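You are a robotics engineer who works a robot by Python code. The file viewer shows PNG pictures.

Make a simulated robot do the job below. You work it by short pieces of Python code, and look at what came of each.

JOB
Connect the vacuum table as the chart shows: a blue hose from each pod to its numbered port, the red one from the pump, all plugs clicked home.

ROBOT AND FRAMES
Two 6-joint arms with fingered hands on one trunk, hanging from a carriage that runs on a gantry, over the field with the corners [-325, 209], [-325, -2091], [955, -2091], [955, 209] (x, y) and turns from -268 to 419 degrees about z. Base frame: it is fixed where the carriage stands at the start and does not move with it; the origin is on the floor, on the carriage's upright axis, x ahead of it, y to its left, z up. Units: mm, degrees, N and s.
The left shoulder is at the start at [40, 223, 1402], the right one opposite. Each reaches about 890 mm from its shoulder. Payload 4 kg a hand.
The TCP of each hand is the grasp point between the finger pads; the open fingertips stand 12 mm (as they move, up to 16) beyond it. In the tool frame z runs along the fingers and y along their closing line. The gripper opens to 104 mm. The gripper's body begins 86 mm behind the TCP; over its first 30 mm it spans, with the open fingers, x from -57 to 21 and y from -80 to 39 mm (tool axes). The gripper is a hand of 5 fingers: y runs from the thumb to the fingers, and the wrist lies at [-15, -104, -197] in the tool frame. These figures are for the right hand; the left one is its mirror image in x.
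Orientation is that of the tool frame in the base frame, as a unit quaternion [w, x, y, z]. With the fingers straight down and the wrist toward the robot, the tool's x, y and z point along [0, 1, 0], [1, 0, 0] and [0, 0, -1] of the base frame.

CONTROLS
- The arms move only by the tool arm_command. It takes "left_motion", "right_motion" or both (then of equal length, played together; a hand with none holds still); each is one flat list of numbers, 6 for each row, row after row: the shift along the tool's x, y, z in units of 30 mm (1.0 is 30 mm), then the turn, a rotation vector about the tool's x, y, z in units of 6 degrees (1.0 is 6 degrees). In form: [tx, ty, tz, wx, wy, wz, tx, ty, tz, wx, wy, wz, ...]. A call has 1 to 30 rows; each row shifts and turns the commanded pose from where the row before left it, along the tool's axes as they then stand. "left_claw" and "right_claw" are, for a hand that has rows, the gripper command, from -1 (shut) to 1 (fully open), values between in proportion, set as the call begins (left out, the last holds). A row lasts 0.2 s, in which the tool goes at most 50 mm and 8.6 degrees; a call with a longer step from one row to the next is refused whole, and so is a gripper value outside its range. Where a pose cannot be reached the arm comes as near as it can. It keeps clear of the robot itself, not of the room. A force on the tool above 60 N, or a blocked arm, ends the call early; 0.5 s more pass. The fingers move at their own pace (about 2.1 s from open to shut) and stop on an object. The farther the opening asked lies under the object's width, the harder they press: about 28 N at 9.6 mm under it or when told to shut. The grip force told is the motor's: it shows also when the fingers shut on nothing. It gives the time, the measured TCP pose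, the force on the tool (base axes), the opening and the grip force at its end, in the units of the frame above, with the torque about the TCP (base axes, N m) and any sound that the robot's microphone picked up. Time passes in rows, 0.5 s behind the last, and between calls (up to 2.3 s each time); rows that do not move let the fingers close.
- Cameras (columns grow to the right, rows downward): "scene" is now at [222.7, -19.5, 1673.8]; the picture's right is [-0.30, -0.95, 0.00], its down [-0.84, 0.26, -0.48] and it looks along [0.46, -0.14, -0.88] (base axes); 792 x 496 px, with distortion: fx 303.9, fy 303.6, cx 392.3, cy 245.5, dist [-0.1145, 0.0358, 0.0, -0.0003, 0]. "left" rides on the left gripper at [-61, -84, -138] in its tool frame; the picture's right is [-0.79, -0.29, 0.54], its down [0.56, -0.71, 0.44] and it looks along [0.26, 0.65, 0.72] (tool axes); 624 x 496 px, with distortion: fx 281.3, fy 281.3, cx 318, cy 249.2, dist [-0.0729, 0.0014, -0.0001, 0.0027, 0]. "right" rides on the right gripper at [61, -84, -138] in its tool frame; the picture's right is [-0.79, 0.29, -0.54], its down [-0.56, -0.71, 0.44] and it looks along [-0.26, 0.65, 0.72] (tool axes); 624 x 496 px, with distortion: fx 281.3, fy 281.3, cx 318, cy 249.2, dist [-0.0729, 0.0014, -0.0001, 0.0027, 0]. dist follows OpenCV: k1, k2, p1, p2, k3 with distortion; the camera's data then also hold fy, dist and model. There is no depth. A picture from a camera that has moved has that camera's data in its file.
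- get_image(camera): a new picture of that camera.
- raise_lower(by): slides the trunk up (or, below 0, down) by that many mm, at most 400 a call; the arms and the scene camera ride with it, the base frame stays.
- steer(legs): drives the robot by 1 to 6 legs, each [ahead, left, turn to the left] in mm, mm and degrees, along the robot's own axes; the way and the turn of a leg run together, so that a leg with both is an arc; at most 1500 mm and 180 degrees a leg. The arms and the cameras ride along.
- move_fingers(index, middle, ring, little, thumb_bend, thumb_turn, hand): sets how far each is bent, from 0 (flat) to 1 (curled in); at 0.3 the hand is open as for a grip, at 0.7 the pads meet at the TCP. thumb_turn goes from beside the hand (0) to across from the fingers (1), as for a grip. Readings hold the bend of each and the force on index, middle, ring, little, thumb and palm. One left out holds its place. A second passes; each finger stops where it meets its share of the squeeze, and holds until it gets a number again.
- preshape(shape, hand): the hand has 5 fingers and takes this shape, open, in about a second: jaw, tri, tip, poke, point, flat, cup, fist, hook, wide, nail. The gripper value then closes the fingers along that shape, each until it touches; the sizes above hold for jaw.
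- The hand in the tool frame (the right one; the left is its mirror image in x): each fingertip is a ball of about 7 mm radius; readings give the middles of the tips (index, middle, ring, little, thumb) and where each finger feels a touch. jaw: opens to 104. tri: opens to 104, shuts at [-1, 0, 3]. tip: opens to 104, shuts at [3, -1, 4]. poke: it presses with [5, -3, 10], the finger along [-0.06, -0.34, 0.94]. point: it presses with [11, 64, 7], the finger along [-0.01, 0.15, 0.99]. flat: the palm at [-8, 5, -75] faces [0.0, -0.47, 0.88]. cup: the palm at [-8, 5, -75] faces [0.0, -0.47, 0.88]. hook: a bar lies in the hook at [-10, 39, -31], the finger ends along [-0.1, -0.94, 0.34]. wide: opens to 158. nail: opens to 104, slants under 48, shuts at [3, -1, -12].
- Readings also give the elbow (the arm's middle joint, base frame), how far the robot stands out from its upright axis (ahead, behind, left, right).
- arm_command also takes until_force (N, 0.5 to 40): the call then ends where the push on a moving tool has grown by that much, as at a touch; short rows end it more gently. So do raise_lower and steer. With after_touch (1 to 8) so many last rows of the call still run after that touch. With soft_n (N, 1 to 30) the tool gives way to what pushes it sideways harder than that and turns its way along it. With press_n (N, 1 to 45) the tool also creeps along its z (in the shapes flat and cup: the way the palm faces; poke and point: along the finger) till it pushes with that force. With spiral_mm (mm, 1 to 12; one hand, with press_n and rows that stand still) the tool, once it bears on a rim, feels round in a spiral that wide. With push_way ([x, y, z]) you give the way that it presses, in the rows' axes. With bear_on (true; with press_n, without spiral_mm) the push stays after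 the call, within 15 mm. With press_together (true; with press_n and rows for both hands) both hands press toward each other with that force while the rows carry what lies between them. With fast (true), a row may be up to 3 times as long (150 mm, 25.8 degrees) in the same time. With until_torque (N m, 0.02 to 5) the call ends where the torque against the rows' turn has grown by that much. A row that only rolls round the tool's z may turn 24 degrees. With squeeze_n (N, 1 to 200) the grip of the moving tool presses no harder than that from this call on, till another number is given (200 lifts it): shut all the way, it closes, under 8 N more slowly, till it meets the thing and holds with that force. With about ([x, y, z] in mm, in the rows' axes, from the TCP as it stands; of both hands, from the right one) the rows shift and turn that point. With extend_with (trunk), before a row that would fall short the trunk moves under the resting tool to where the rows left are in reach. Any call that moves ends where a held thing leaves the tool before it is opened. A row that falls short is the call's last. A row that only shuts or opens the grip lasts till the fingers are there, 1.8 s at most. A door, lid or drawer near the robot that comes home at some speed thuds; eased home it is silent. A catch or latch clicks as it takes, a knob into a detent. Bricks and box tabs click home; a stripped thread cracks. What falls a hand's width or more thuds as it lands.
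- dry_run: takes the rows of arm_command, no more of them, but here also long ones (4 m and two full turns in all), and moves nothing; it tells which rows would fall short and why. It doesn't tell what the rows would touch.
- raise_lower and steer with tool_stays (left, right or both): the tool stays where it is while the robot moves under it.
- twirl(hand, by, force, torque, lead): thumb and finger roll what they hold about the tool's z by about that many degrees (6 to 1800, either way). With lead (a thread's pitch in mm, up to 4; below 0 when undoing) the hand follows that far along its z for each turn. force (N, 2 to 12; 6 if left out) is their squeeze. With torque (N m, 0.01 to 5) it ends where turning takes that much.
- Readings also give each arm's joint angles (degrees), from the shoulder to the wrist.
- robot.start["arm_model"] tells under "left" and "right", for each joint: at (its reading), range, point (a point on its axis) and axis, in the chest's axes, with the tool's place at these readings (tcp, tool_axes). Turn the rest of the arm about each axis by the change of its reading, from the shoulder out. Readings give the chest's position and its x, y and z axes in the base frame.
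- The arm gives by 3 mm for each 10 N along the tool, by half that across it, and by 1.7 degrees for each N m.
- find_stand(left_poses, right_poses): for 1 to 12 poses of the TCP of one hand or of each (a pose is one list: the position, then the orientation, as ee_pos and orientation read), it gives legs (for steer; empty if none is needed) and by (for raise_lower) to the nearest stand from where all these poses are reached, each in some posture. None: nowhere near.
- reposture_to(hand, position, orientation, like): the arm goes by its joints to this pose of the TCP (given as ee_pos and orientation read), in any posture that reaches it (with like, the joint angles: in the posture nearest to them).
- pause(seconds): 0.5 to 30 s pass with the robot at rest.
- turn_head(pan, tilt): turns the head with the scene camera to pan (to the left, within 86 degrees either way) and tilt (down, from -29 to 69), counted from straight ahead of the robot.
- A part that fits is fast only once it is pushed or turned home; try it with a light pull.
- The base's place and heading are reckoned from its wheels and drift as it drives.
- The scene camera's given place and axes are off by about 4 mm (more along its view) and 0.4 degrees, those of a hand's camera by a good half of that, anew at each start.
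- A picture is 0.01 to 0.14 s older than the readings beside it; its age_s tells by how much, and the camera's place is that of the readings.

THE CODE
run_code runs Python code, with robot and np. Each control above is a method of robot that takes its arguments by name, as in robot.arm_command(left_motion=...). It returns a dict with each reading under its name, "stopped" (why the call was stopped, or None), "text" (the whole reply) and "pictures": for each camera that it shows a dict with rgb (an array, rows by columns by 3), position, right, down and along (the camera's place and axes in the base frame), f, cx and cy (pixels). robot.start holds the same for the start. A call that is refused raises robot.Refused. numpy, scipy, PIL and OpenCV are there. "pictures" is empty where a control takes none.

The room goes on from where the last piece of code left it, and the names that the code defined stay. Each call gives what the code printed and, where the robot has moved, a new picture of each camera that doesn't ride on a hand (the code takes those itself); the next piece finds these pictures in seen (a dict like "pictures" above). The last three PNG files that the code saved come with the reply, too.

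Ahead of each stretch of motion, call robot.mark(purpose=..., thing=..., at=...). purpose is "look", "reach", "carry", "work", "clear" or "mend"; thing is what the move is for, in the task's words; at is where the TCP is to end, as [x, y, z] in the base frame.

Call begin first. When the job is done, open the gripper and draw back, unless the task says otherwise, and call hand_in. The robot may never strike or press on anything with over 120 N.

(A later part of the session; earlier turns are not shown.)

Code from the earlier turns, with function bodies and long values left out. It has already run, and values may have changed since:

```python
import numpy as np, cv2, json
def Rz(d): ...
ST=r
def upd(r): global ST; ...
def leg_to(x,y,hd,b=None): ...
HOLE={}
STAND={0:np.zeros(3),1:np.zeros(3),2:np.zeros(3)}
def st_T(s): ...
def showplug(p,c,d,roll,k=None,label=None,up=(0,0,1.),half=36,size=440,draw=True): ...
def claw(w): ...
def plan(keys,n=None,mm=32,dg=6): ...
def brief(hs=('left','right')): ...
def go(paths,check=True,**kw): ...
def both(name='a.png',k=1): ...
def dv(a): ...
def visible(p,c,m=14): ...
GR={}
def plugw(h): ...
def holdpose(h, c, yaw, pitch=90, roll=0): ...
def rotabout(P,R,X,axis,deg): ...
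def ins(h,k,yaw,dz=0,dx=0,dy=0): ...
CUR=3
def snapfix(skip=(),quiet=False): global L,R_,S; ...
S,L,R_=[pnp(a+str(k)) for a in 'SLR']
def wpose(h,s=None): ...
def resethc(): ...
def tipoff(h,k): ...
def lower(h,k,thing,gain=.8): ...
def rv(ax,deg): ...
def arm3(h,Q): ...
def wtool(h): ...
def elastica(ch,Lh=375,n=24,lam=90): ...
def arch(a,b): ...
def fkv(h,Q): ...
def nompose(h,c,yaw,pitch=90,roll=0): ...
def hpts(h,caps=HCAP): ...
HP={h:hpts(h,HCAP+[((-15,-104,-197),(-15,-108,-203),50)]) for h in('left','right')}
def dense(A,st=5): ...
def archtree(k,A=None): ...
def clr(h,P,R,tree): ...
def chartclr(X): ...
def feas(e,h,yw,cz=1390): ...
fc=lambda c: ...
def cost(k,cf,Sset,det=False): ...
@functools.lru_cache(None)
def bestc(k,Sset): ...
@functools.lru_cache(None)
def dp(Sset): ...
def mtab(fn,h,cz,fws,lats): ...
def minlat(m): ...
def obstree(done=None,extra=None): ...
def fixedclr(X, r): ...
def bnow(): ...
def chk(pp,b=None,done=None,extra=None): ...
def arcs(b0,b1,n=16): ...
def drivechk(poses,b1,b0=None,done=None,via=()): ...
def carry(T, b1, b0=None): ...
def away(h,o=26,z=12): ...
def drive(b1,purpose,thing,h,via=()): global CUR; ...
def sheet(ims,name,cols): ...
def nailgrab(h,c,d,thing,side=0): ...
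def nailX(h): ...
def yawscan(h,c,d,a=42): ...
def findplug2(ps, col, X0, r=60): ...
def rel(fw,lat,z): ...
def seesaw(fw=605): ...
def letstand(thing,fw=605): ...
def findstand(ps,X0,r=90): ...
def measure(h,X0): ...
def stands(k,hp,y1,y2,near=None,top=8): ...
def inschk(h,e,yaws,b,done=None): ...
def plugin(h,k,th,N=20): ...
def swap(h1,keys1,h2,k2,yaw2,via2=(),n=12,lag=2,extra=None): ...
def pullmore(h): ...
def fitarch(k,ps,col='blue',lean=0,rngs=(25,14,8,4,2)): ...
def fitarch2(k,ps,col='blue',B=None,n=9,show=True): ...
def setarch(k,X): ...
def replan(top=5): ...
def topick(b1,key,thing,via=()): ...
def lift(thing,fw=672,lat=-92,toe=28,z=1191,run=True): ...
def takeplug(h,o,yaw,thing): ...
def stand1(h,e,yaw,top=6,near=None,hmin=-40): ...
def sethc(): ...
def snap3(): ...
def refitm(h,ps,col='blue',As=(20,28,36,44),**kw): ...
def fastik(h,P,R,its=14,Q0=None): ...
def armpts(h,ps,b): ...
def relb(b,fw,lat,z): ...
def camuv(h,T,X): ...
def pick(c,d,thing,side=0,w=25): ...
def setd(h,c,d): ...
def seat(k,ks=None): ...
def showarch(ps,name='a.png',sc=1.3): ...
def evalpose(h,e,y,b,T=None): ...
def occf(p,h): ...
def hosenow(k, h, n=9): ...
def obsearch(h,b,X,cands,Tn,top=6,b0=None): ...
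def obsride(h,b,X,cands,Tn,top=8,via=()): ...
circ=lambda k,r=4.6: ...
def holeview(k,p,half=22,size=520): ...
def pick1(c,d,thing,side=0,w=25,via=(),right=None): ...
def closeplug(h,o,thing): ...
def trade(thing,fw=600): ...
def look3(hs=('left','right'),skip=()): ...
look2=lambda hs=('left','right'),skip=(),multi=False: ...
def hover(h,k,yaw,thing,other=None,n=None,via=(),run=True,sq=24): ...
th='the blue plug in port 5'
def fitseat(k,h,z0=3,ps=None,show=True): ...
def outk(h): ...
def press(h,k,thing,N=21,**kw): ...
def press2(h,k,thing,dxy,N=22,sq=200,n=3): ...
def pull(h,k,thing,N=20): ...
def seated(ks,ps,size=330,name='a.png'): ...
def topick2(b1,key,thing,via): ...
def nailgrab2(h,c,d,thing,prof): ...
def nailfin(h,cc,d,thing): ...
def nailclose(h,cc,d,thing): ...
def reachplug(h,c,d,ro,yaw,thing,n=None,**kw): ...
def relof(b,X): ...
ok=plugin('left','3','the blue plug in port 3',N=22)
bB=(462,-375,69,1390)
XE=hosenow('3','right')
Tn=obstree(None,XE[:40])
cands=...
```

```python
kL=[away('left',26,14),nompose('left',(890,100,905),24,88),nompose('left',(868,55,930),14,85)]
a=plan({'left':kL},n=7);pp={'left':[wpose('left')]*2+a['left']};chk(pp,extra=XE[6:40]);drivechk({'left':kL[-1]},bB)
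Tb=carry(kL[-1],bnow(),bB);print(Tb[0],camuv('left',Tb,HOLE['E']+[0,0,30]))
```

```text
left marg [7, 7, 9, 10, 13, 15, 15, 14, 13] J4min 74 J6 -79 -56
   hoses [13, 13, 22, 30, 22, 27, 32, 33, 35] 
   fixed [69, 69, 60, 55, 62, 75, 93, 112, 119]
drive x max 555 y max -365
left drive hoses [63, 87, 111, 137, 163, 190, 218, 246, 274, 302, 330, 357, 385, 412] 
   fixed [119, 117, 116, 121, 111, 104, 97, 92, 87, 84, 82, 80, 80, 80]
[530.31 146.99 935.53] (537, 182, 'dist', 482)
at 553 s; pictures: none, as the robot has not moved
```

```python
def drive(b1,purpose,thing,h,via=(),**kw):
    global CUR
    b0=bnow();P,R=wpose(h);A=Rz(b1[2]-b0[2]);at=np.array([b1[0],b1[1],0])+A@(P-[b0[0],b0[1],0])
    if kw.get('tool_stays') in(h,'both'): at=P
    legs=[];a=b0[:3]
    for w in list(via)+[b1]: legs.append(leg_to(w[0],w[1],w[2],a));a=w[:3]
    robot.mark(purpose=purpose,thing=thing,at=at.round(0).tolist())
    r=upd(robot.steer(legs=legs,**kw));STAND[CUR+1]=STAND[CUR].copy();CUR+=1;resethc();print(np.round(bnow(),1));return r
robot.mark(purpose='clear',thing='blue plug in port 3',at=kL[-1][0].round(0).tolist())
r=go(pp,left_claw=claw(24))
if r:
    r=drive(bB,'carry','blue plug to pod E','right',tool_stays='right');print(r['stopped']);brief(['right']);look3(['right']);inschk('right','E',range(10,41,6),bnow())
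```

```text
left err [ 1.7 -1.5  0.5] 0.3 deg
>> left joints allow a turn about the tool's z of: [90.0, -40.0]
left P [867.7  55.5 936. ] F [0.0, 0.1, 0.3] w 26.4 g 0.0 tips [-6.9, 19.4, 4.2] [0.6, -19.9, 2.0] ff [0.0, 0.0, 0.1, 0.0, 0.0, 0.0] q [12.7, 1.9, 0.0, 95.0, 45.1, -79.5, -14.2]
[ 462.2 -374.    69.  1390.3]
None
right P [1011.9 -158.8  947. ] F [-0.2, -0.3, -0.1] w 6.4 g 12.1 tips [6.0, 10.7, 4.0] [0.0, -13.4, 2.3] ff [7.3, 4.6, 0.0, 0.0, 11.3, 0.1] q [-33.5, 56.2, 0.0, 113.5, 25.4, -28.4, 59.6]
S187 n [ 0.04  0.05  0.04 -0.02  0.01 -0.02] {'2': 0.1, 'A': 0.0, 'E': 0.0, 'F': 0.1}
L187 n [ 0.   -0.33 -0.3   0.03 -0.   -0.05] {'1': 0.2, '2': 0.1, 'A': 0.1}
R187 n [ 0.42 -1.02 -0.3  -0.01  0.03 -0.06] {'1': 0.1, '2': 0.1, 'A': 0.1, 'E': 0.1, 'F': 0.2}
c [1009.82 -158.87  941.87] d [ 0.36 -0.15 -0.92] roll -7 n [34] sd [0.4 0.7 1.  1.6 2.3 1.2] rms 0.88 
right in hand [-0.8 -1.8  5. ] [-0.69  0.04  0.72] [0.12 0.99 0.06]
right E [(10, 'm3', 'J4 92', 'h116', 'f-4'), (16, 'm6', 'J4 94', 'h114', 'f-4'), (22, 'm9', 'J4 96', 'h111', 'f-1'), (28, 'm13', 'J4 97', 'h107', 'f2'), (34, 'm16', 'J4 98', 'h103', 'f4'), (40, 'm19', 'J4 98', 'h100', 'f5')]
at 561 s; pictures: scene, a.png, b.png
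```

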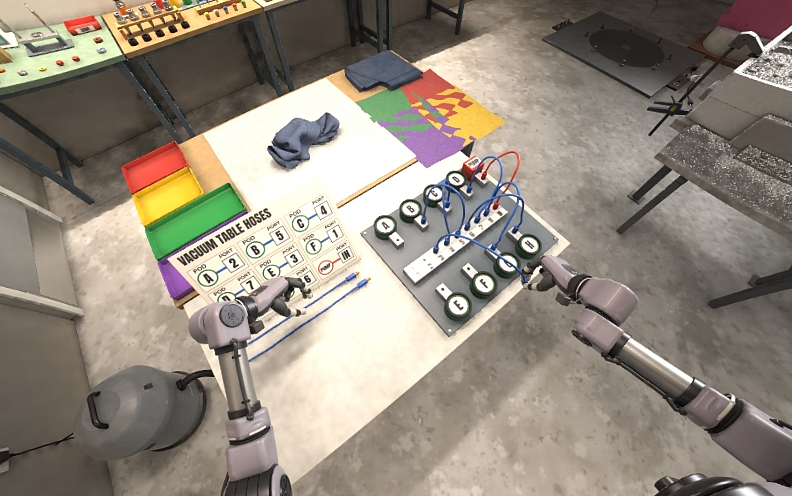

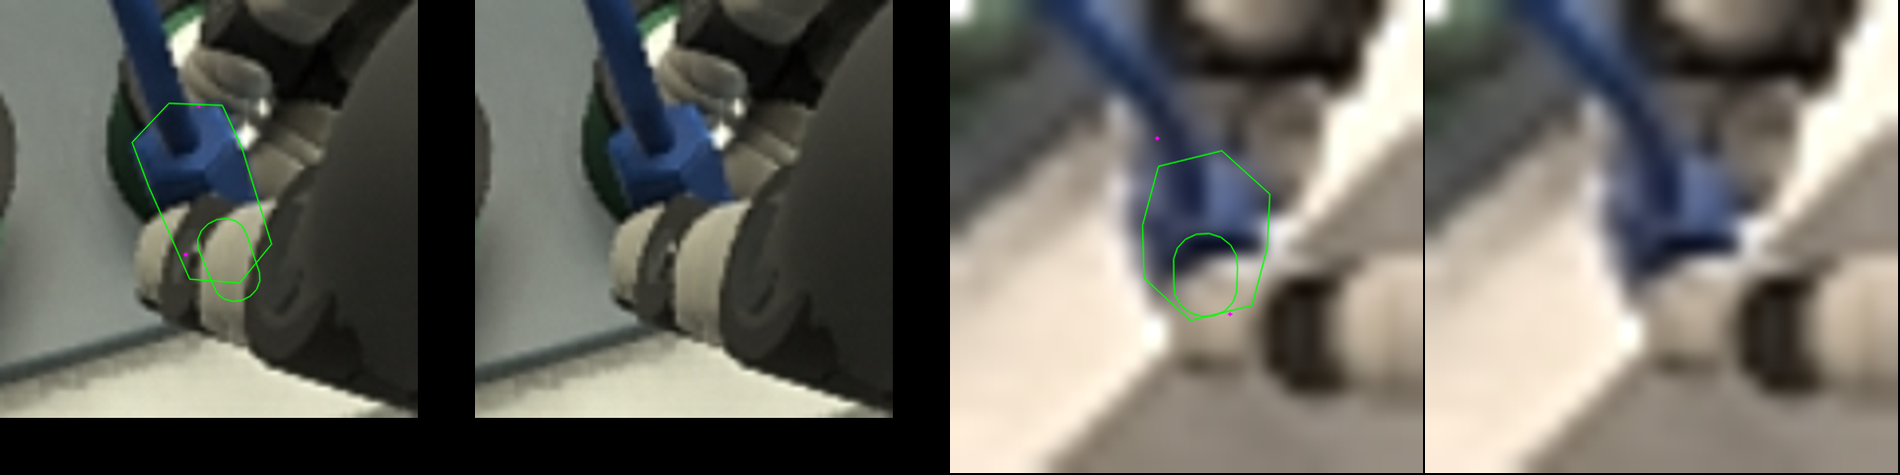

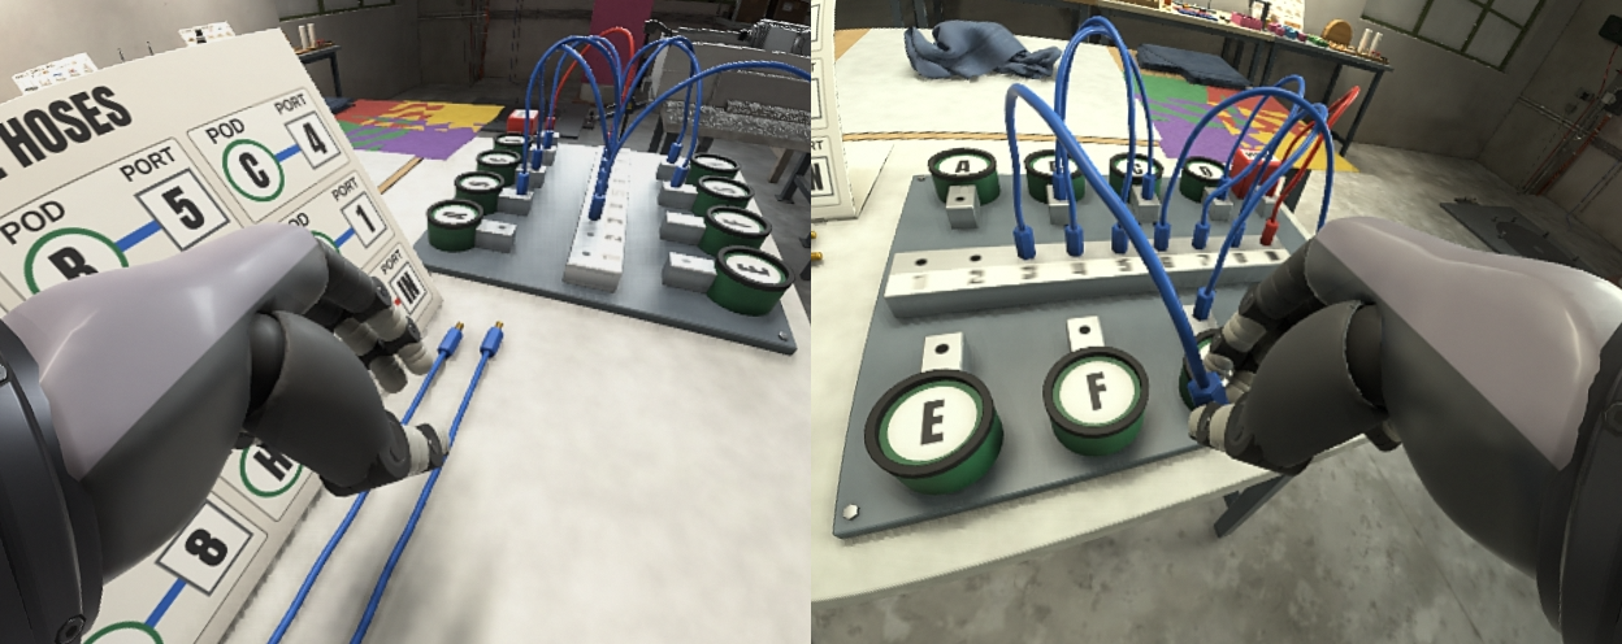

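```python
setd('right',(-1.5,-1.2,5.2),(-.63,-.02,.78))
Tg=ins('right','E',24,dz=13.6+32);via=holdpose('right',(905,-62,930),32,86)
pp=plan({'right':[via,Tg]});chk(pp)
robot.mark(purpose='carry',thing='blue plug to pod E',at=Tg[0].round(0).tolist())
r=go(pp,squeeze_n=200)
if r: look3(['right']);print(tipoff('right','E'));inschk('right','E',range(10,47,6),bnow())
```

```text
right marg [61, 52, 41, 29, 19, 12, 8] J4min 106 J6 -48 -33
   hoses [121, 116, 117, 124, 128, 119, 115] 
   fixed [87, 78, 74, 69, 63, 49, 43]
right err [ 0.3 -0.  -0.4] 0.2 deg
>> right joints allow a turn about the tool's z of: [110.0, -220.0]
right P [867.4 -21.4 904.8] F [0.1, -0.2, -0.3] w 6.1 g 19.7 tips [5.8, 9.9, 3.8] [0.0, -13.4, 2.3] ff [10.8, 8.9, 0.0, 0.1, 18.7, 0.0] q [-12.5, -2.9, 0.0, 106.8, -8.7, -42.2, 59.6]
S188 n [-0.22  0.31 -0.08 -0.04 -0.    0.27] {'2': 0.3, 'A': 0.2, 'E': 4.3}
L188 n [ 0.05 -0.36 -0.15  0.02 -0.01 -0.06] {'1': 0.2, '2': 0.2, 'A': 0.0, 'E': 0.0}
R188 n [-0.27 -0.46 -0.11  0.04  0.02  0.01] {'1': 0.1, '2': 0.1, 'A': 0.1}
c [865.24 -18.87 898.85] d [-0.01 -0.17 -0.98] roll -14 n [32, 35] sd [0.3 0.2 0.4 0.6 0.8 1. ] rms 0.73 [-0.  -0.1  0.1  0.2]
right in hand [-2.6 -1.5  7.3] [-0.73 -0.1   0.67] [0.09 0.97 0.24]
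(array([-0.3, -3.7, 31.1]), array([-0.01, -0.17, -0.98]))
right E [(10, 'm4', 'J4 85', 'h119', 'f-3'), (16, 'm6', 'J4 87', 'h118', 'f-3'), (22, 'm8', 'J4 91', 'h116', 'f-1'), (28, 'm12', 'J4 95', 'h114', 'f0'), (34, 'm15', 'J4 97', 'h110', 'f2'), (40, 'm19', 'J4 97', 'h106', 'f5'), (46, 'm23', 'J4 97', 'h101', 'f4')]
at 563 s; pictures: scene, a.png, b.png
```

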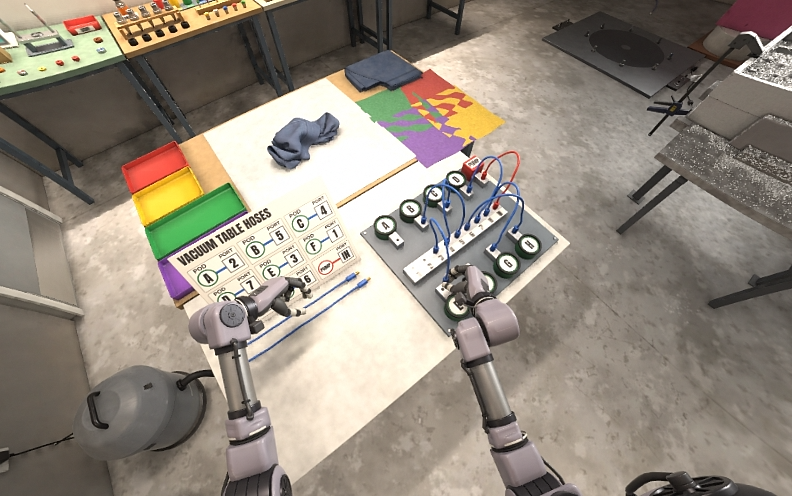

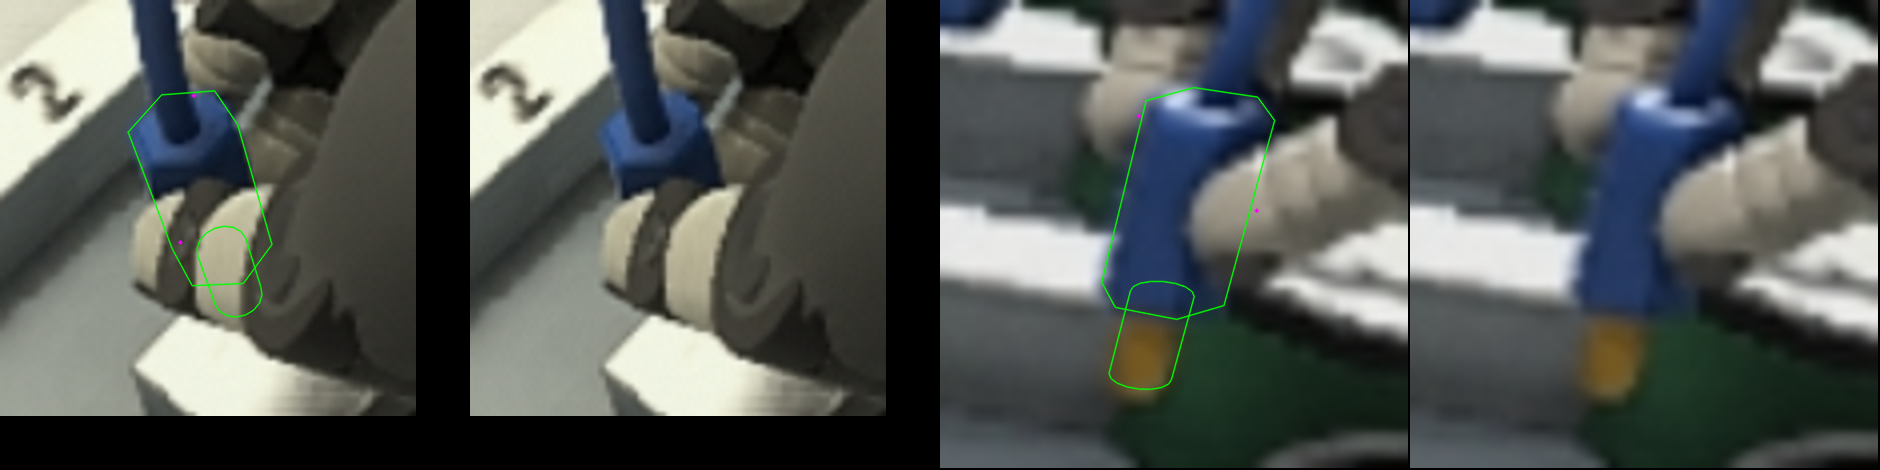

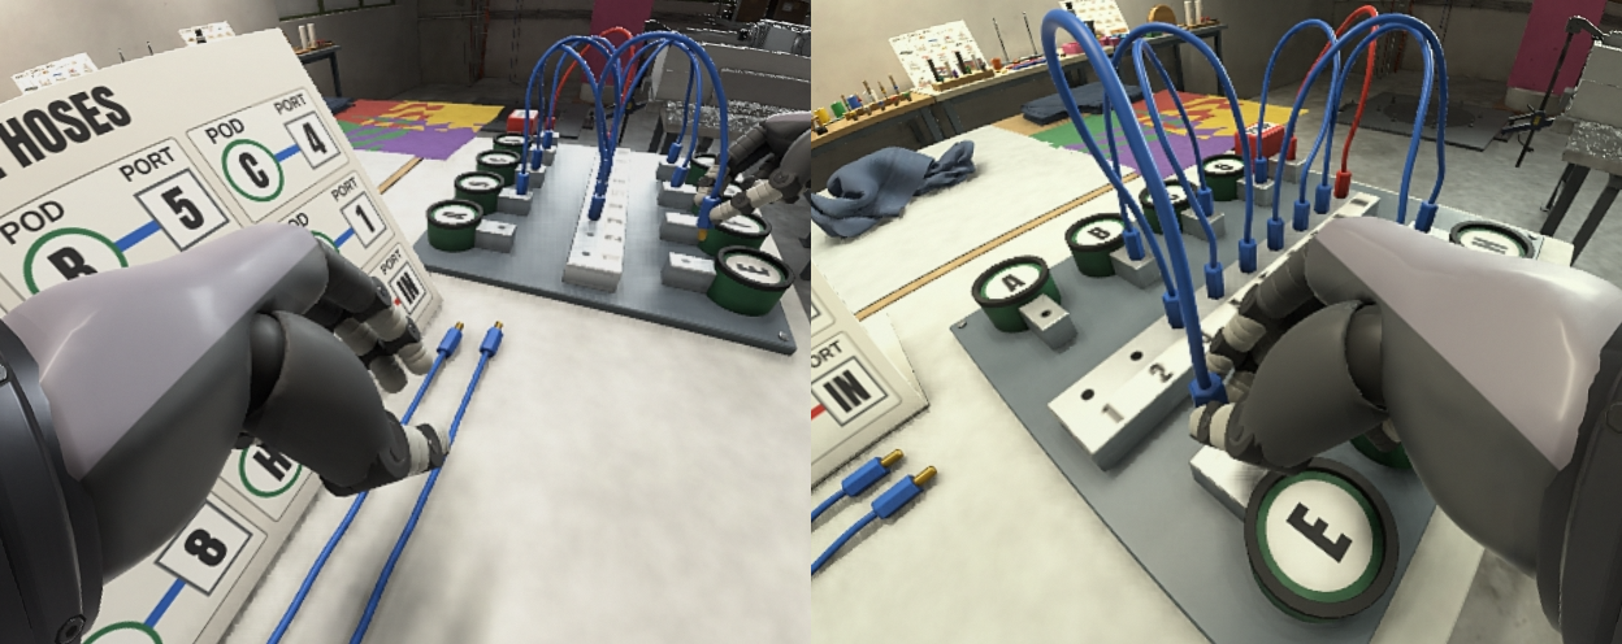

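```python
hover('right','E',30,'blue plug to pod E',n=3,sq=200);
```

```text
right marg [9, 10, 12, 13, 14] J4min 102 J6 -39 -25
   hoses [114, 114, 114, 114, 114] 
   fixed [42, 38, 33, 27, 24]
right err [-0.2 -1.2 -0.1] 0.2 deg
>> right joints allow a turn about the tool's z of: [130.0, -20.0]
right P [867.5 -23.8 887.1] F [-0.5, 0.0, -0.6] w 6.1 g 19.9 tips [5.8, 9.9, 3.8] [0.0, -13.4, 2.3] ff [10.8, 8.8, 0.1, 0.1, 18.7, 0.1] q [-15.5, 2.9, 0.0, 102.1, 8.1, -25.2, 50.7]
S189 n [ 0.06 -0.05  0.35 -0.01 -0.   -0.18] {'2': 0.3, 'A': 0.2, 'F': 2.0}
L189 n [-0.02 -0.28 -0.34  0.03 -0.   -0.04] {'1': 0.2, '2': 0.1, 'A': 0.1}
R189 n [-1.05 -0.21  0.12 -0.04 -0.06 -0.  ] {'1': 0.1, '2': 0.0, 'A': 0.1}
c [864.99 -20.87 879.84] d [-0.    0.02 -1.  ] roll -1 n [31, 41] sd [0.3 0.3 0.3 0.7 0.6 1.2] rms 0.76 [ 0.  -0.  -0.   0.1]
right in hand [-2.6 -1.2  7.7] [-0.72 -0.09  0.68] [0.11 0.96 0.25]
tip (array([-0.3, -0.5, 11.6]), array([-0.  ,  0.02, -1.  ]))
at 564 s; pictures: scene, a.png, b.png
```

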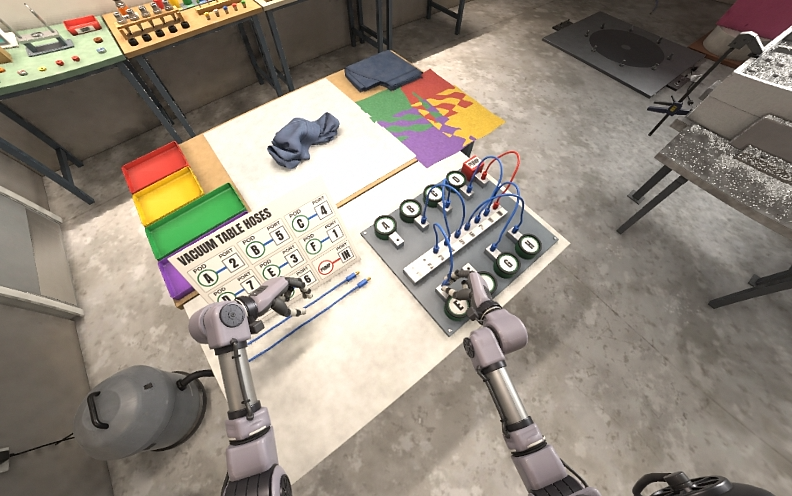

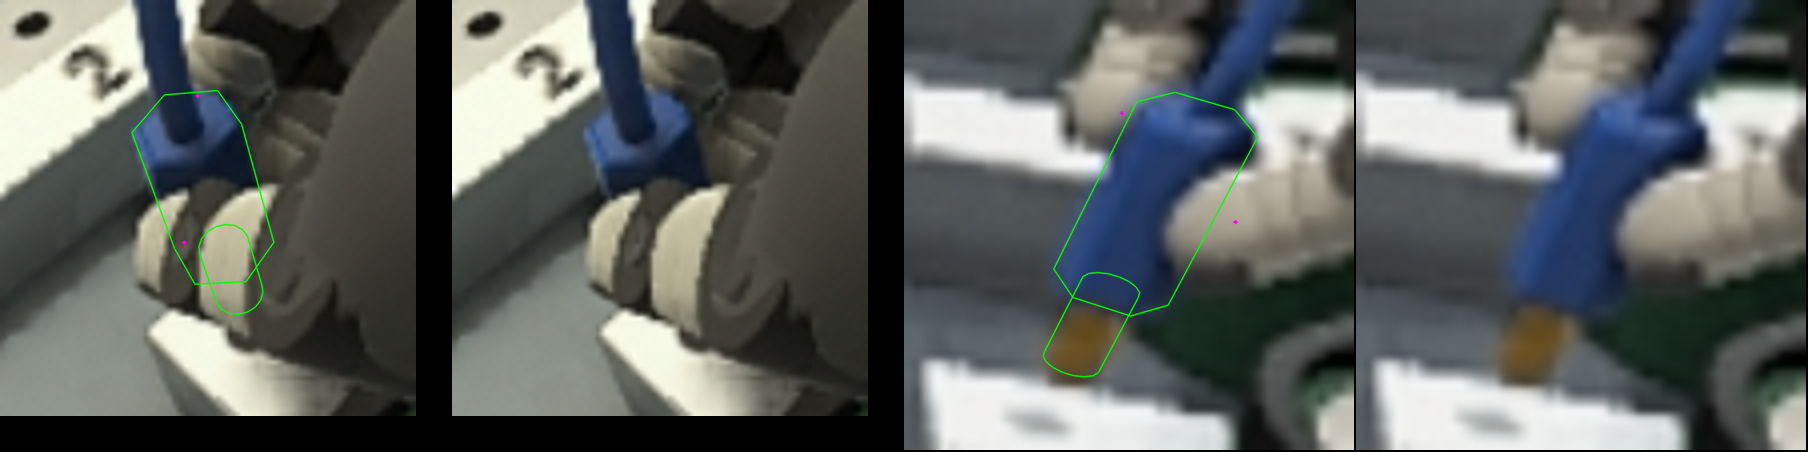

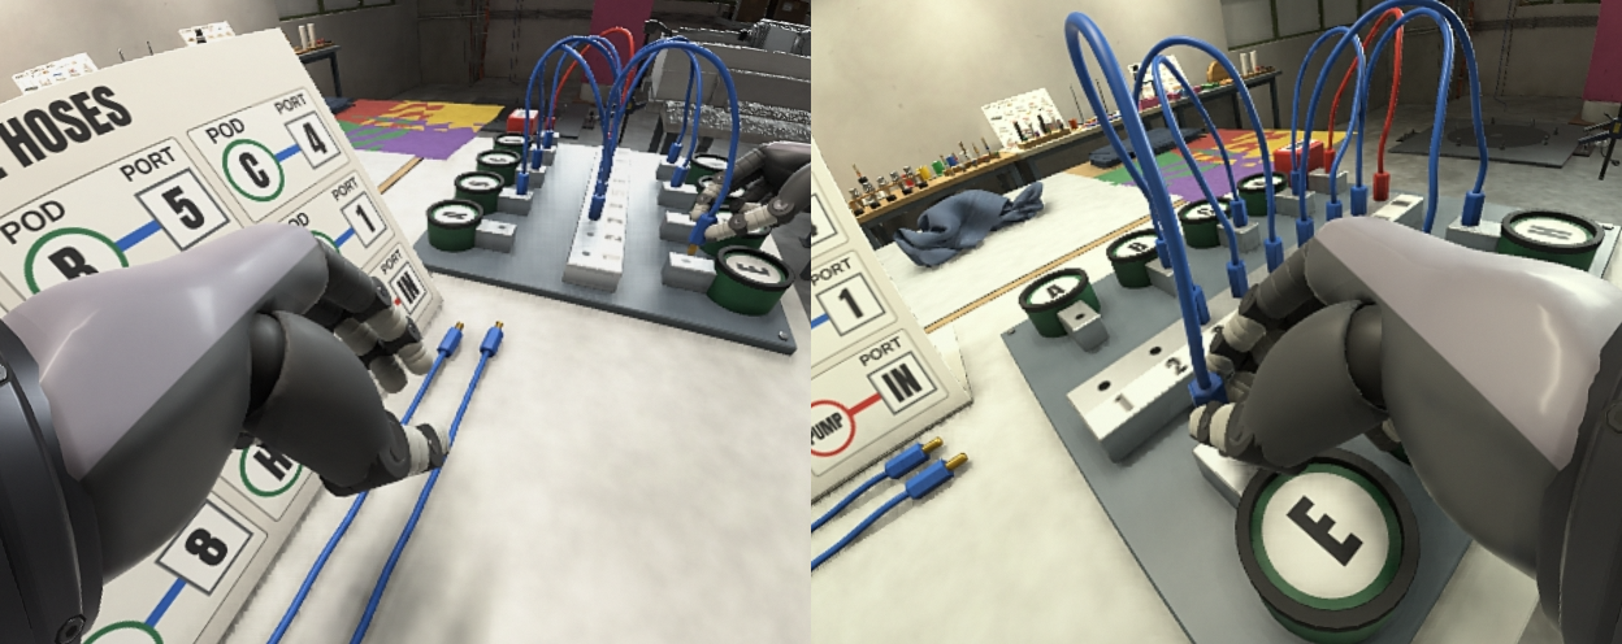

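```python
import inspect
snap3();both('b.png',1.3);brief(['left','right']);print(tipoff('right','E'));print(th)
P,R=wpose('right');print(P,R.round(3));print(plugw('right'))
```

```text
left P [532.7 148.  934.7] F [0.2, 0.2, 0.3] w 26.4 g 0.1 tips [-6.9, 19.4, 4.2] [0.6, -19.9, 2.0] ff [0.0, 0.1, 0.0, 0.1, 0.1, 0.0] q [12.8, 1.9, 0.0, 95.0, 45.2, -79.5, -14.2]
right P [868.2 -25.  886.8] F [-0.5, 0.0, -0.6] w 6.1 g 19.9 tips [5.8, 9.9, 3.8] [0.0, -13.4, 2.3] ff [10.8, 8.8, 0.1, 0.1, 18.7, 0.1] q [-15.5, 2.9, 0.0, 102.1, 8.1, -25.2, 50.7]
(array([ 0.6, -1.4, 11.4]), array([ 0.  ,  0.02, -1.  ]))
the blue plug in port 5
[868.19 -24.97 886.8 ] [[-0.4   0.86 -0.31]
 [ 0.55  0.5   0.67]
 [ 0.73  0.1  -0.67]]
(array([865.82, -21.77, 879.6 ]), array([ 0.  ,  0.02, -1.  ]), array([0.71, 0.7 , 0.01]))
at 564 s; pictures: b.png
```

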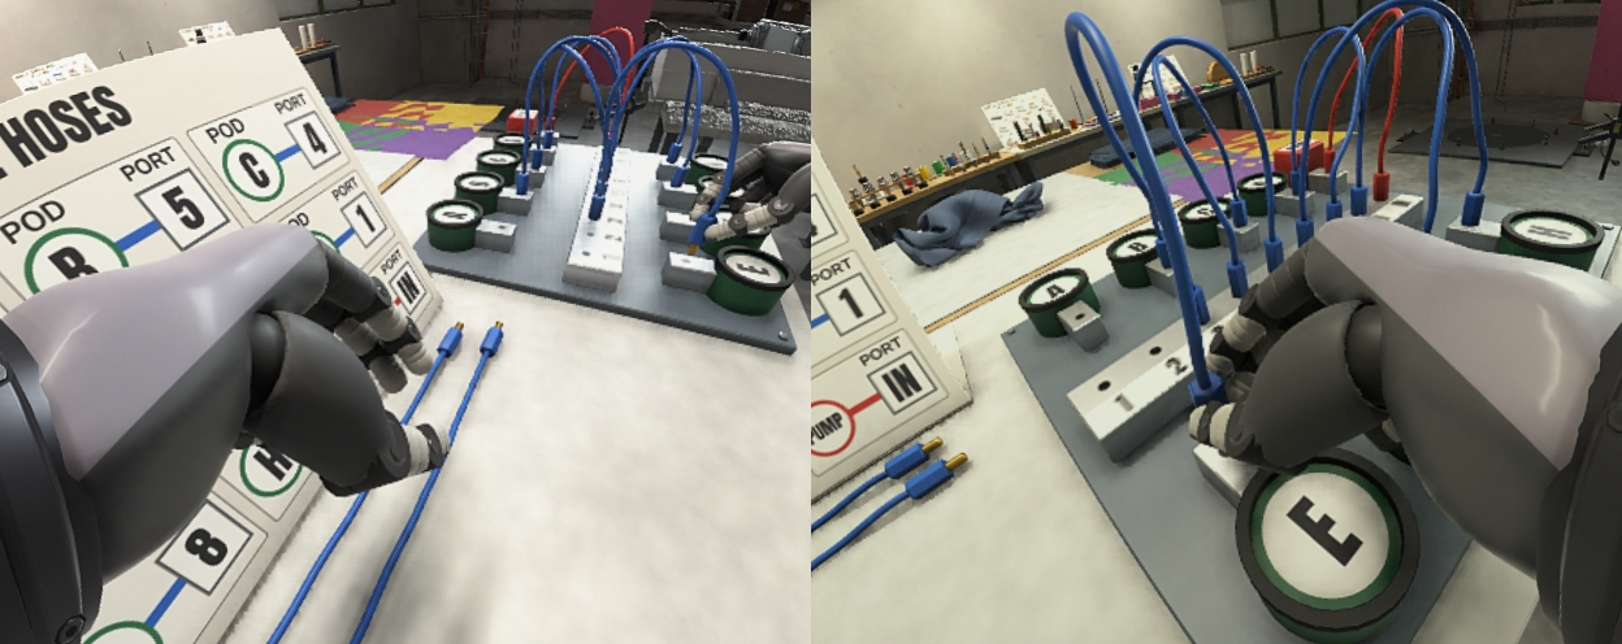

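```python
th='the blue plug in pod E'
look3(['right'],skip=('E',));print(tipoff('right','E'))
```

```text
S191 n [ 0.06 -0.05  0.35 -0.01 -0.   -0.18] {'2': 0.3, 'A': 0.2, 'F': 2.0}
L191 n [-0.02 -0.28 -0.35  0.02 -0.   -0.04] {'1': 0.2, '2': 0.1, 'A': 0.1}
R191 n [-1.06 -0.21  0.13 -0.04 -0.06  0.  ] {'1': 0.1, '2': 0.0, 'A': 0.1}
c [864.93 -20.92 879.97] d [-0.    0.02 -1.  ] roll -0 n [32, 41] sd [0.3 0.3 0.3 0.8 0.6 1.2] rms 0.75 [ 0.  -0.  -0.   0.1]
right in hand [-2.5 -1.3  7.6] [-0.72 -0.09  0.69] [0.11 0.96 0.25]
(array([-0.4, -0.4, 11.8]), array([-0.  ,  0.02, -1.  ]))
at 564 s; pictures: a.png, b.png
```

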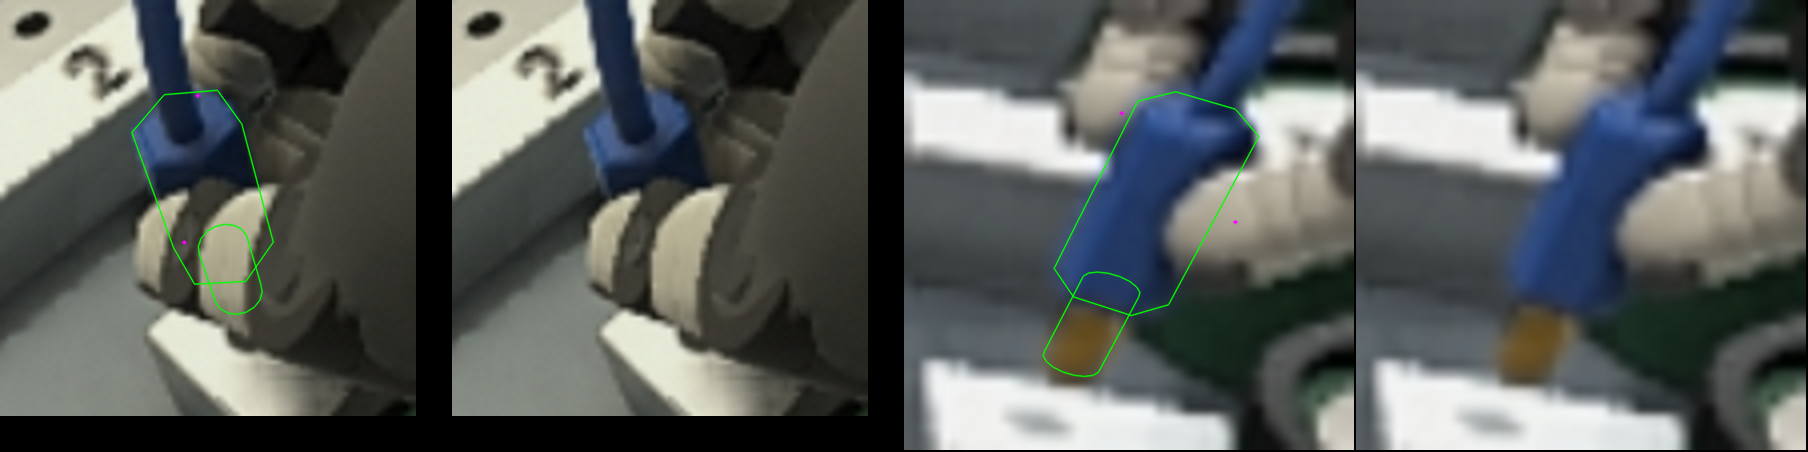

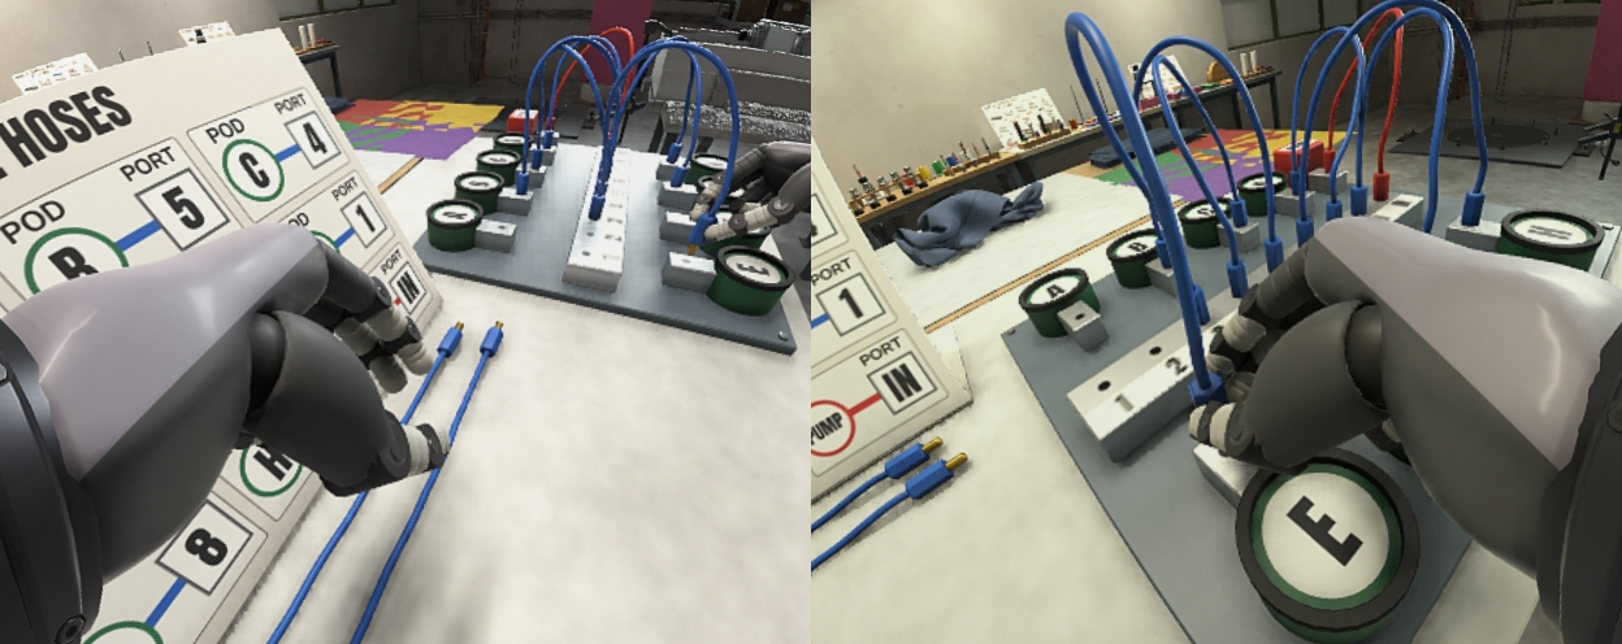

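```python
z=lower('right','E',th)
resethc();snapfix(skip=('E',),quiet=True);sethc()
print(tipoff('right','E'),ST.get('right_touch'))
X=HOLE['E']+[0,0,14.2];dn=np.array([0,0,-1.])
sheet([showplug(p,X,dn,0,up=(1,0,0),size=600,half=60,draw=False) for p in (R_,L,S) if visible(p,X,5)],'a.png',3)
```

```text
STOPPED: stopped in row 7 (right hand): the force on the tool changed by as much as was asked; the commanded pose now lies on the row's line, as far along as the tool got
right err [-0.2  0.4  7.9] 0.2 deg
>> right joints allow a turn about the tool's z of: [140.0, -10.0]
>> stopped in row 7 (right hand): the force on the tool changed by as much as was asked; the commanded pose now lies on the row's line, as far along as the tool got
right P [867.4 -22.7 868.2] F [1.0, -0.6, -0.3] w 4.2 g 27.9 tips [5.1, 11.7, 4.7] [1.4, -11.8, 3.5] ff [14.8, 12.4, 0.0, 0.0, 25.9, 0.1] q [-14.4, 2.6, 0.0, 98.3, 8.2, -23.1, 49.8]
tip (array([-0.2,  0.5, -7.1]), array([ 0.  ,  0.01, -1.  ]))
(array([ 0.6,  0.6, -7.1]), array([-0.  ,  0.01, -1.  ])) [[6.2, 7.1, 3.6], [-7.5, 5.0, 9.5], None, None, [1.4, -8.2, 3.5]]
at 566 s; pictures: scene, a.png
```

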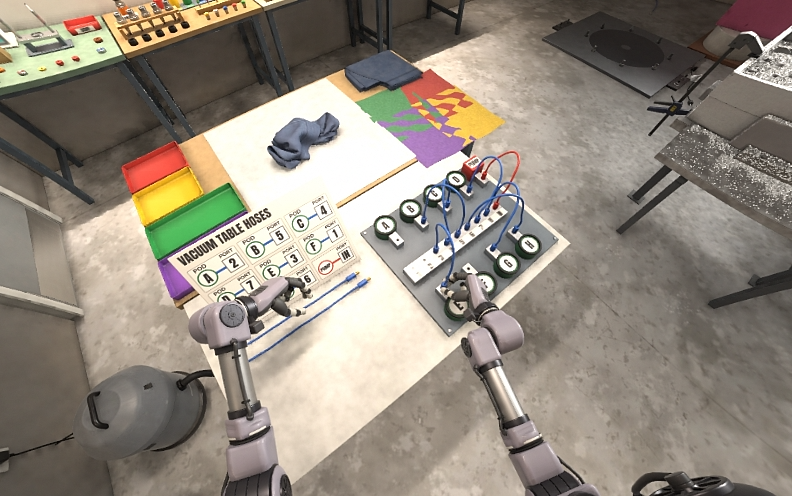

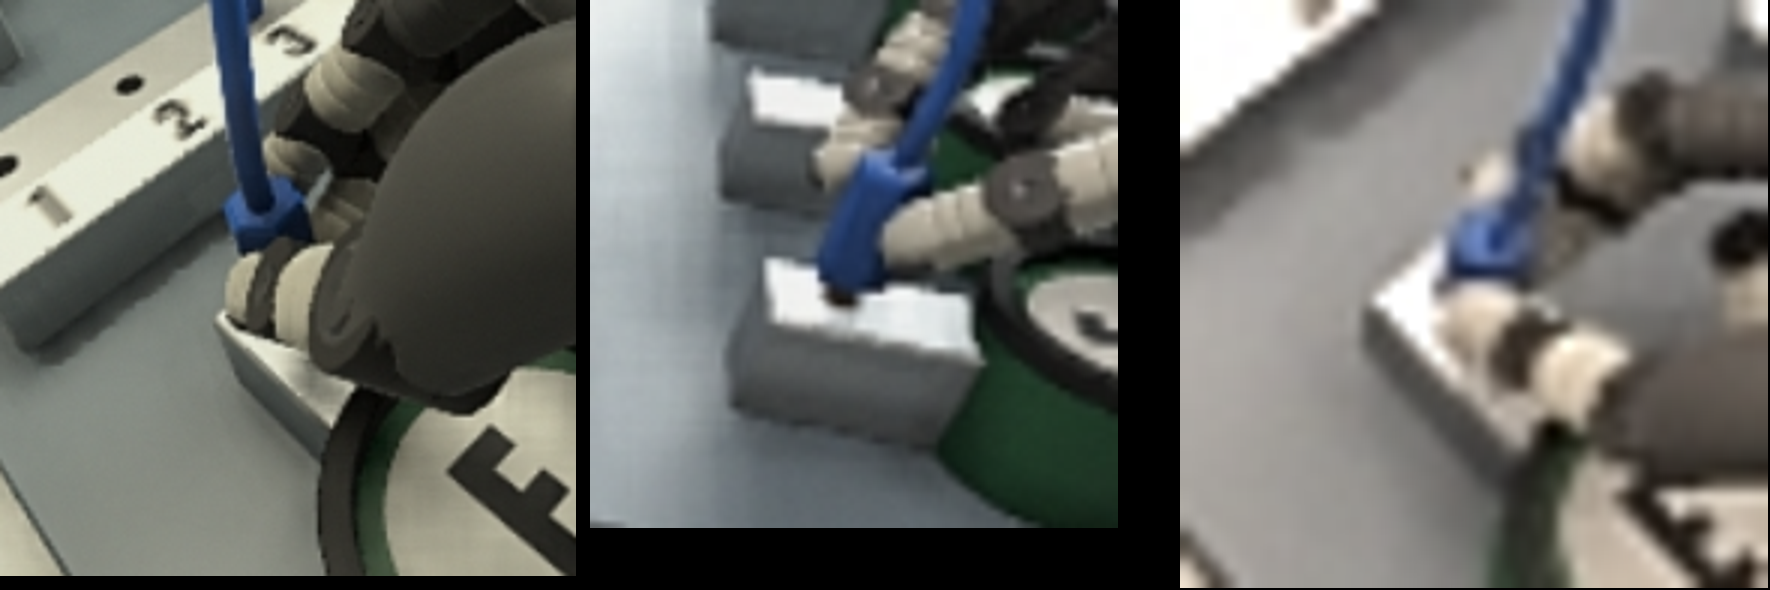

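```python
c,d,ro,u_=fitseat('E','right',z0=6)
P,R=wpose('right');print('in hand',(R.T@(c-P)).round(1),(R.T@d).round(2))
X0,r0=HP['right']
ax=np.cross(R[:,2],[0,0,-1]);ax/=np.linalg.norm(ax);print(ax,R[:,1])
for nm,a in(('cross',ax),('y',R[:,1]*np.sign(R[:,1]@ax))):
  for deg in(0,4,8,12):
    P1,R1=rotabout(P,R,c,a,deg)
    print(nm,deg,[round(fixedclr(P1-[0,0,z]+X0@R1.T,r0),1) for z in(0,4,7,10)])
print(ST['right_fingertips'])
```

```text
c [865.79 -19.   861.49] d [-0.02 -0.04 -1.  ] roll 1 n [11, 30] sd [0.2 0.3 0.4 0.8 1.1 1.2] rms 0.51 [ 0.  0.  0. -0.]
centre off [0.5 0.9 6.9] top off [0.8 1.5 6.9] tilt 2.5
in hand [-1.9 -1.1  7.6] [-0.74 -0.13  0.66]
[-0.91 -0.42 -0.  ] [0.86 0.5  0.1 ]
cross 0 [8.5, 4.6, 1.6, -1.2]
cross 4 [12.9, 9.3, 6.5, 3.5]
cross 8 [16.0, 13.3, 10.9, 8.2]
cross 12 [16.8, 14.1, 12.3, 10.2]
y 0 [8.5, 4.6, 1.6, -1.2]
y 4 [12.8, 9.2, 6.4, 3.5]
y 8 [15.9, 13.2, 10.6, 7.8]
y 12 [16.7, 14.0, 12.2, 9.9]
[[5.1, 11.7, 4.7], [-9.8, 7.1, 4.3], [-26.9, -4.2, -65.9], [-43.0, -7.2, -70.5], [1.4, -11.8, 3.5]]
at 566 s; pictures: a.png
```

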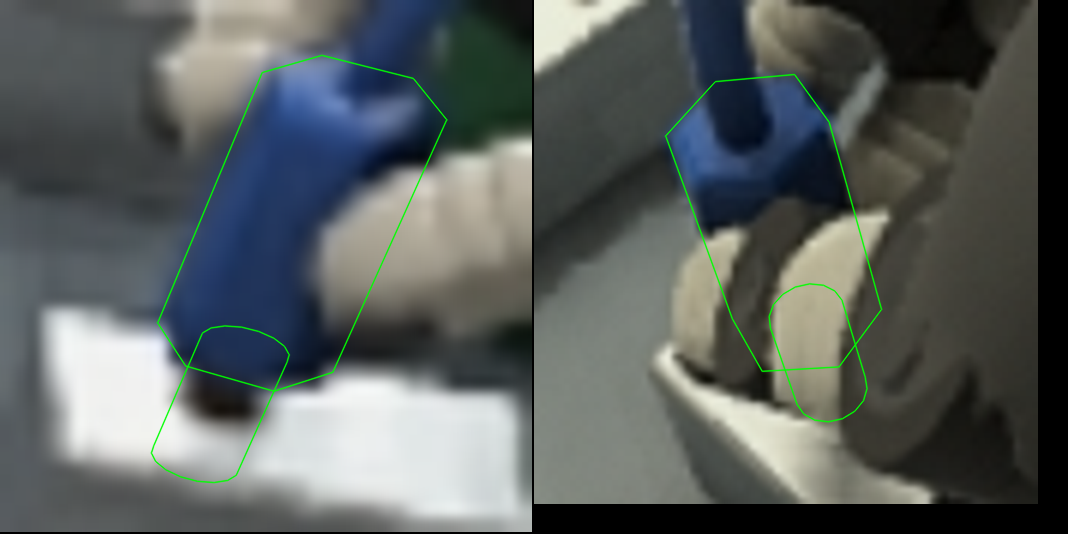

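```python
P,R=wpose('right');a=R[:,1]*np.sign(R[:,1]@ax)
ps=[]
for deg,dz in((2.5,.4),(5,.9),(7,1.3)):
    P1,R1=rotabout(P,R,c,a,deg);ps.append((P1-[0,0,dz],R1))
robot.mark(purpose='work',thing='push '+th,at=ps[-1][0].round(0).tolist())
r=go({'right':ps})
resethc();snapfix(skip=('E',),quiet=True);sethc()
c,d,ro,u_=fitseat('E','right',z0=6)
P,R=wpose('right');print('in hand',(R.T@(c-P)).round(1),(R.T@d).round(2),ST['right_contact_torque'] if 'right_contact_torque' in ST else [k for k in ST if 'torq' in k])
```

```text
right err [0.7 0.2 1. ] 0.3 deg
>> right joints allow a turn about the tool's z of: [130.0, -200.0]
right P [868.5 -21.6 868.4] F [-1.3, 0.9, 4.4] w 4.7 g 28.0 tips [5.1, 11.7, 4.7] [0.2, -13.4, 3.2] ff [14.0, 11.5, 0.0, 0.0, 25.2, 0.0] q [-13.3, 0.1, 0.0, 99.1, -1.3, -29.2, 51.8]
c [865.42 -18.36 861.39] d [ 0.01 -0.06 -1.  ] roll 4 n [14, 32] sd [0.3 0.3 0.4 0.7 1.  1.2] rms 0.65 [-0.1  0.1  0.1 -0.1]
centre off [0.2 1.6 6.8] top off [0.1 2.4 6.8] tilt 3.6
in hand [-1.8 -1.   7.6] [-0.68 -0.12  0.72] []
at 567 s; pictures: scene, a.png
```

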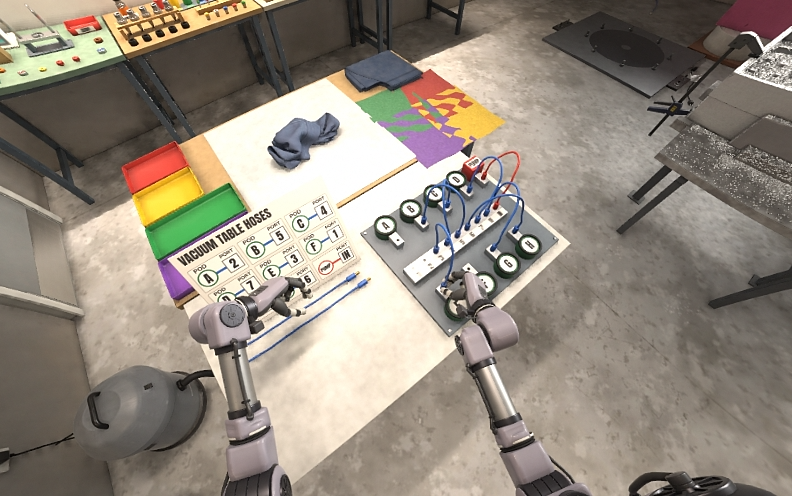

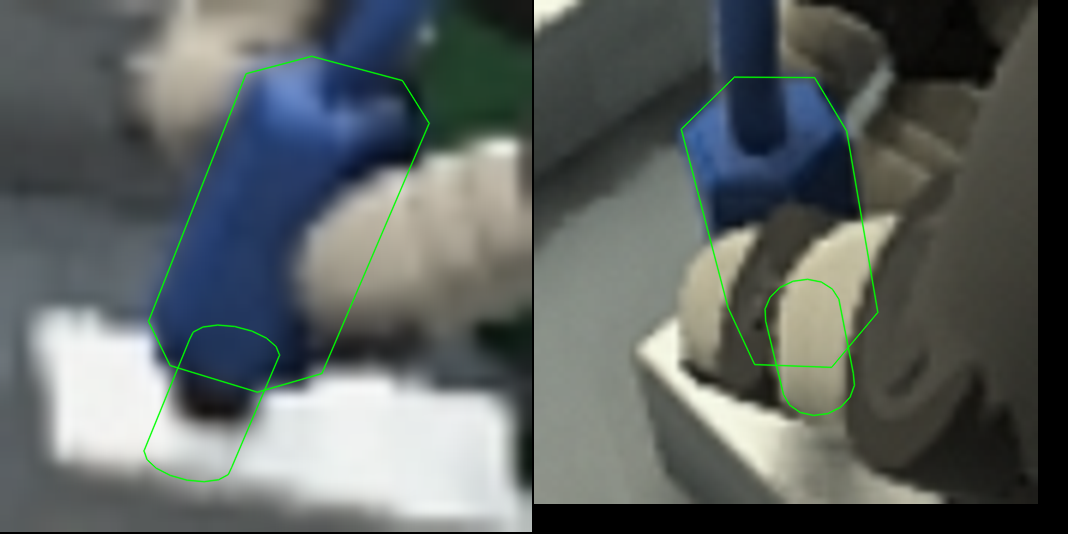

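```python
P,R=wpose('right');GR['right']['c']=R.T@(c-P);GR['right']['d']=R.T@d
A,_=st_T(STAND[CUR]);F=A@np.array(ST['right_contact_force'])
dxy=-(c-HOLE['E'])[:2]*0.9+0.15*F[:2]-outk('right')*(22-F[2]);print(F,dxy,outk('right'))
ok=press2('right','E',th,dxy,22);print(ok)
resethc();snapfix(skip=('E',),quiet=True);sethc()
c,d,ro,u_=fitseat('E','right',z0=0 if ok else 5)
```

```text
[-1.3  0.9  4.4] [-1.68 -4.13] [0.08 0.16]
heard snap
right P [867.9 -23.  861. ] F [-2.1, -0.9, 20.3] w 4.4 g 28.3 tips [5.1, 11.7, 4.7] [-0.2, -11.2, 3.5] ff [15.2, 14.1, 0.0, 0.0, 31.0, 0.1] q [-13.7, 0.1, 0.0, 97.4, -1.3, -26.2, 52.0]
tip (array([  1. ,  -1.3, -14.1]), array([ 0.01, -0.05, -1.  ])) [[5.4, 6.7, 3.5], [-8.2, 6.0, 10.7], None, None, [0.0, -8.1, 4.8]]
>> heard: snap
True
c [865.25 -19.83 855.4 ] d [ 0.   -0.01 -1.  ] roll 4 n [12, 32] sd [0.3 0.3 0.4 0.7 1.2 1.2] rms 0.57 [ 0.   0.1  0.  -0. ]
centre off [0.  0.1 0.8] top off [-0.   0.3  0.8] tilt 0.7
at 569 s; pictures: scene, a.png
```

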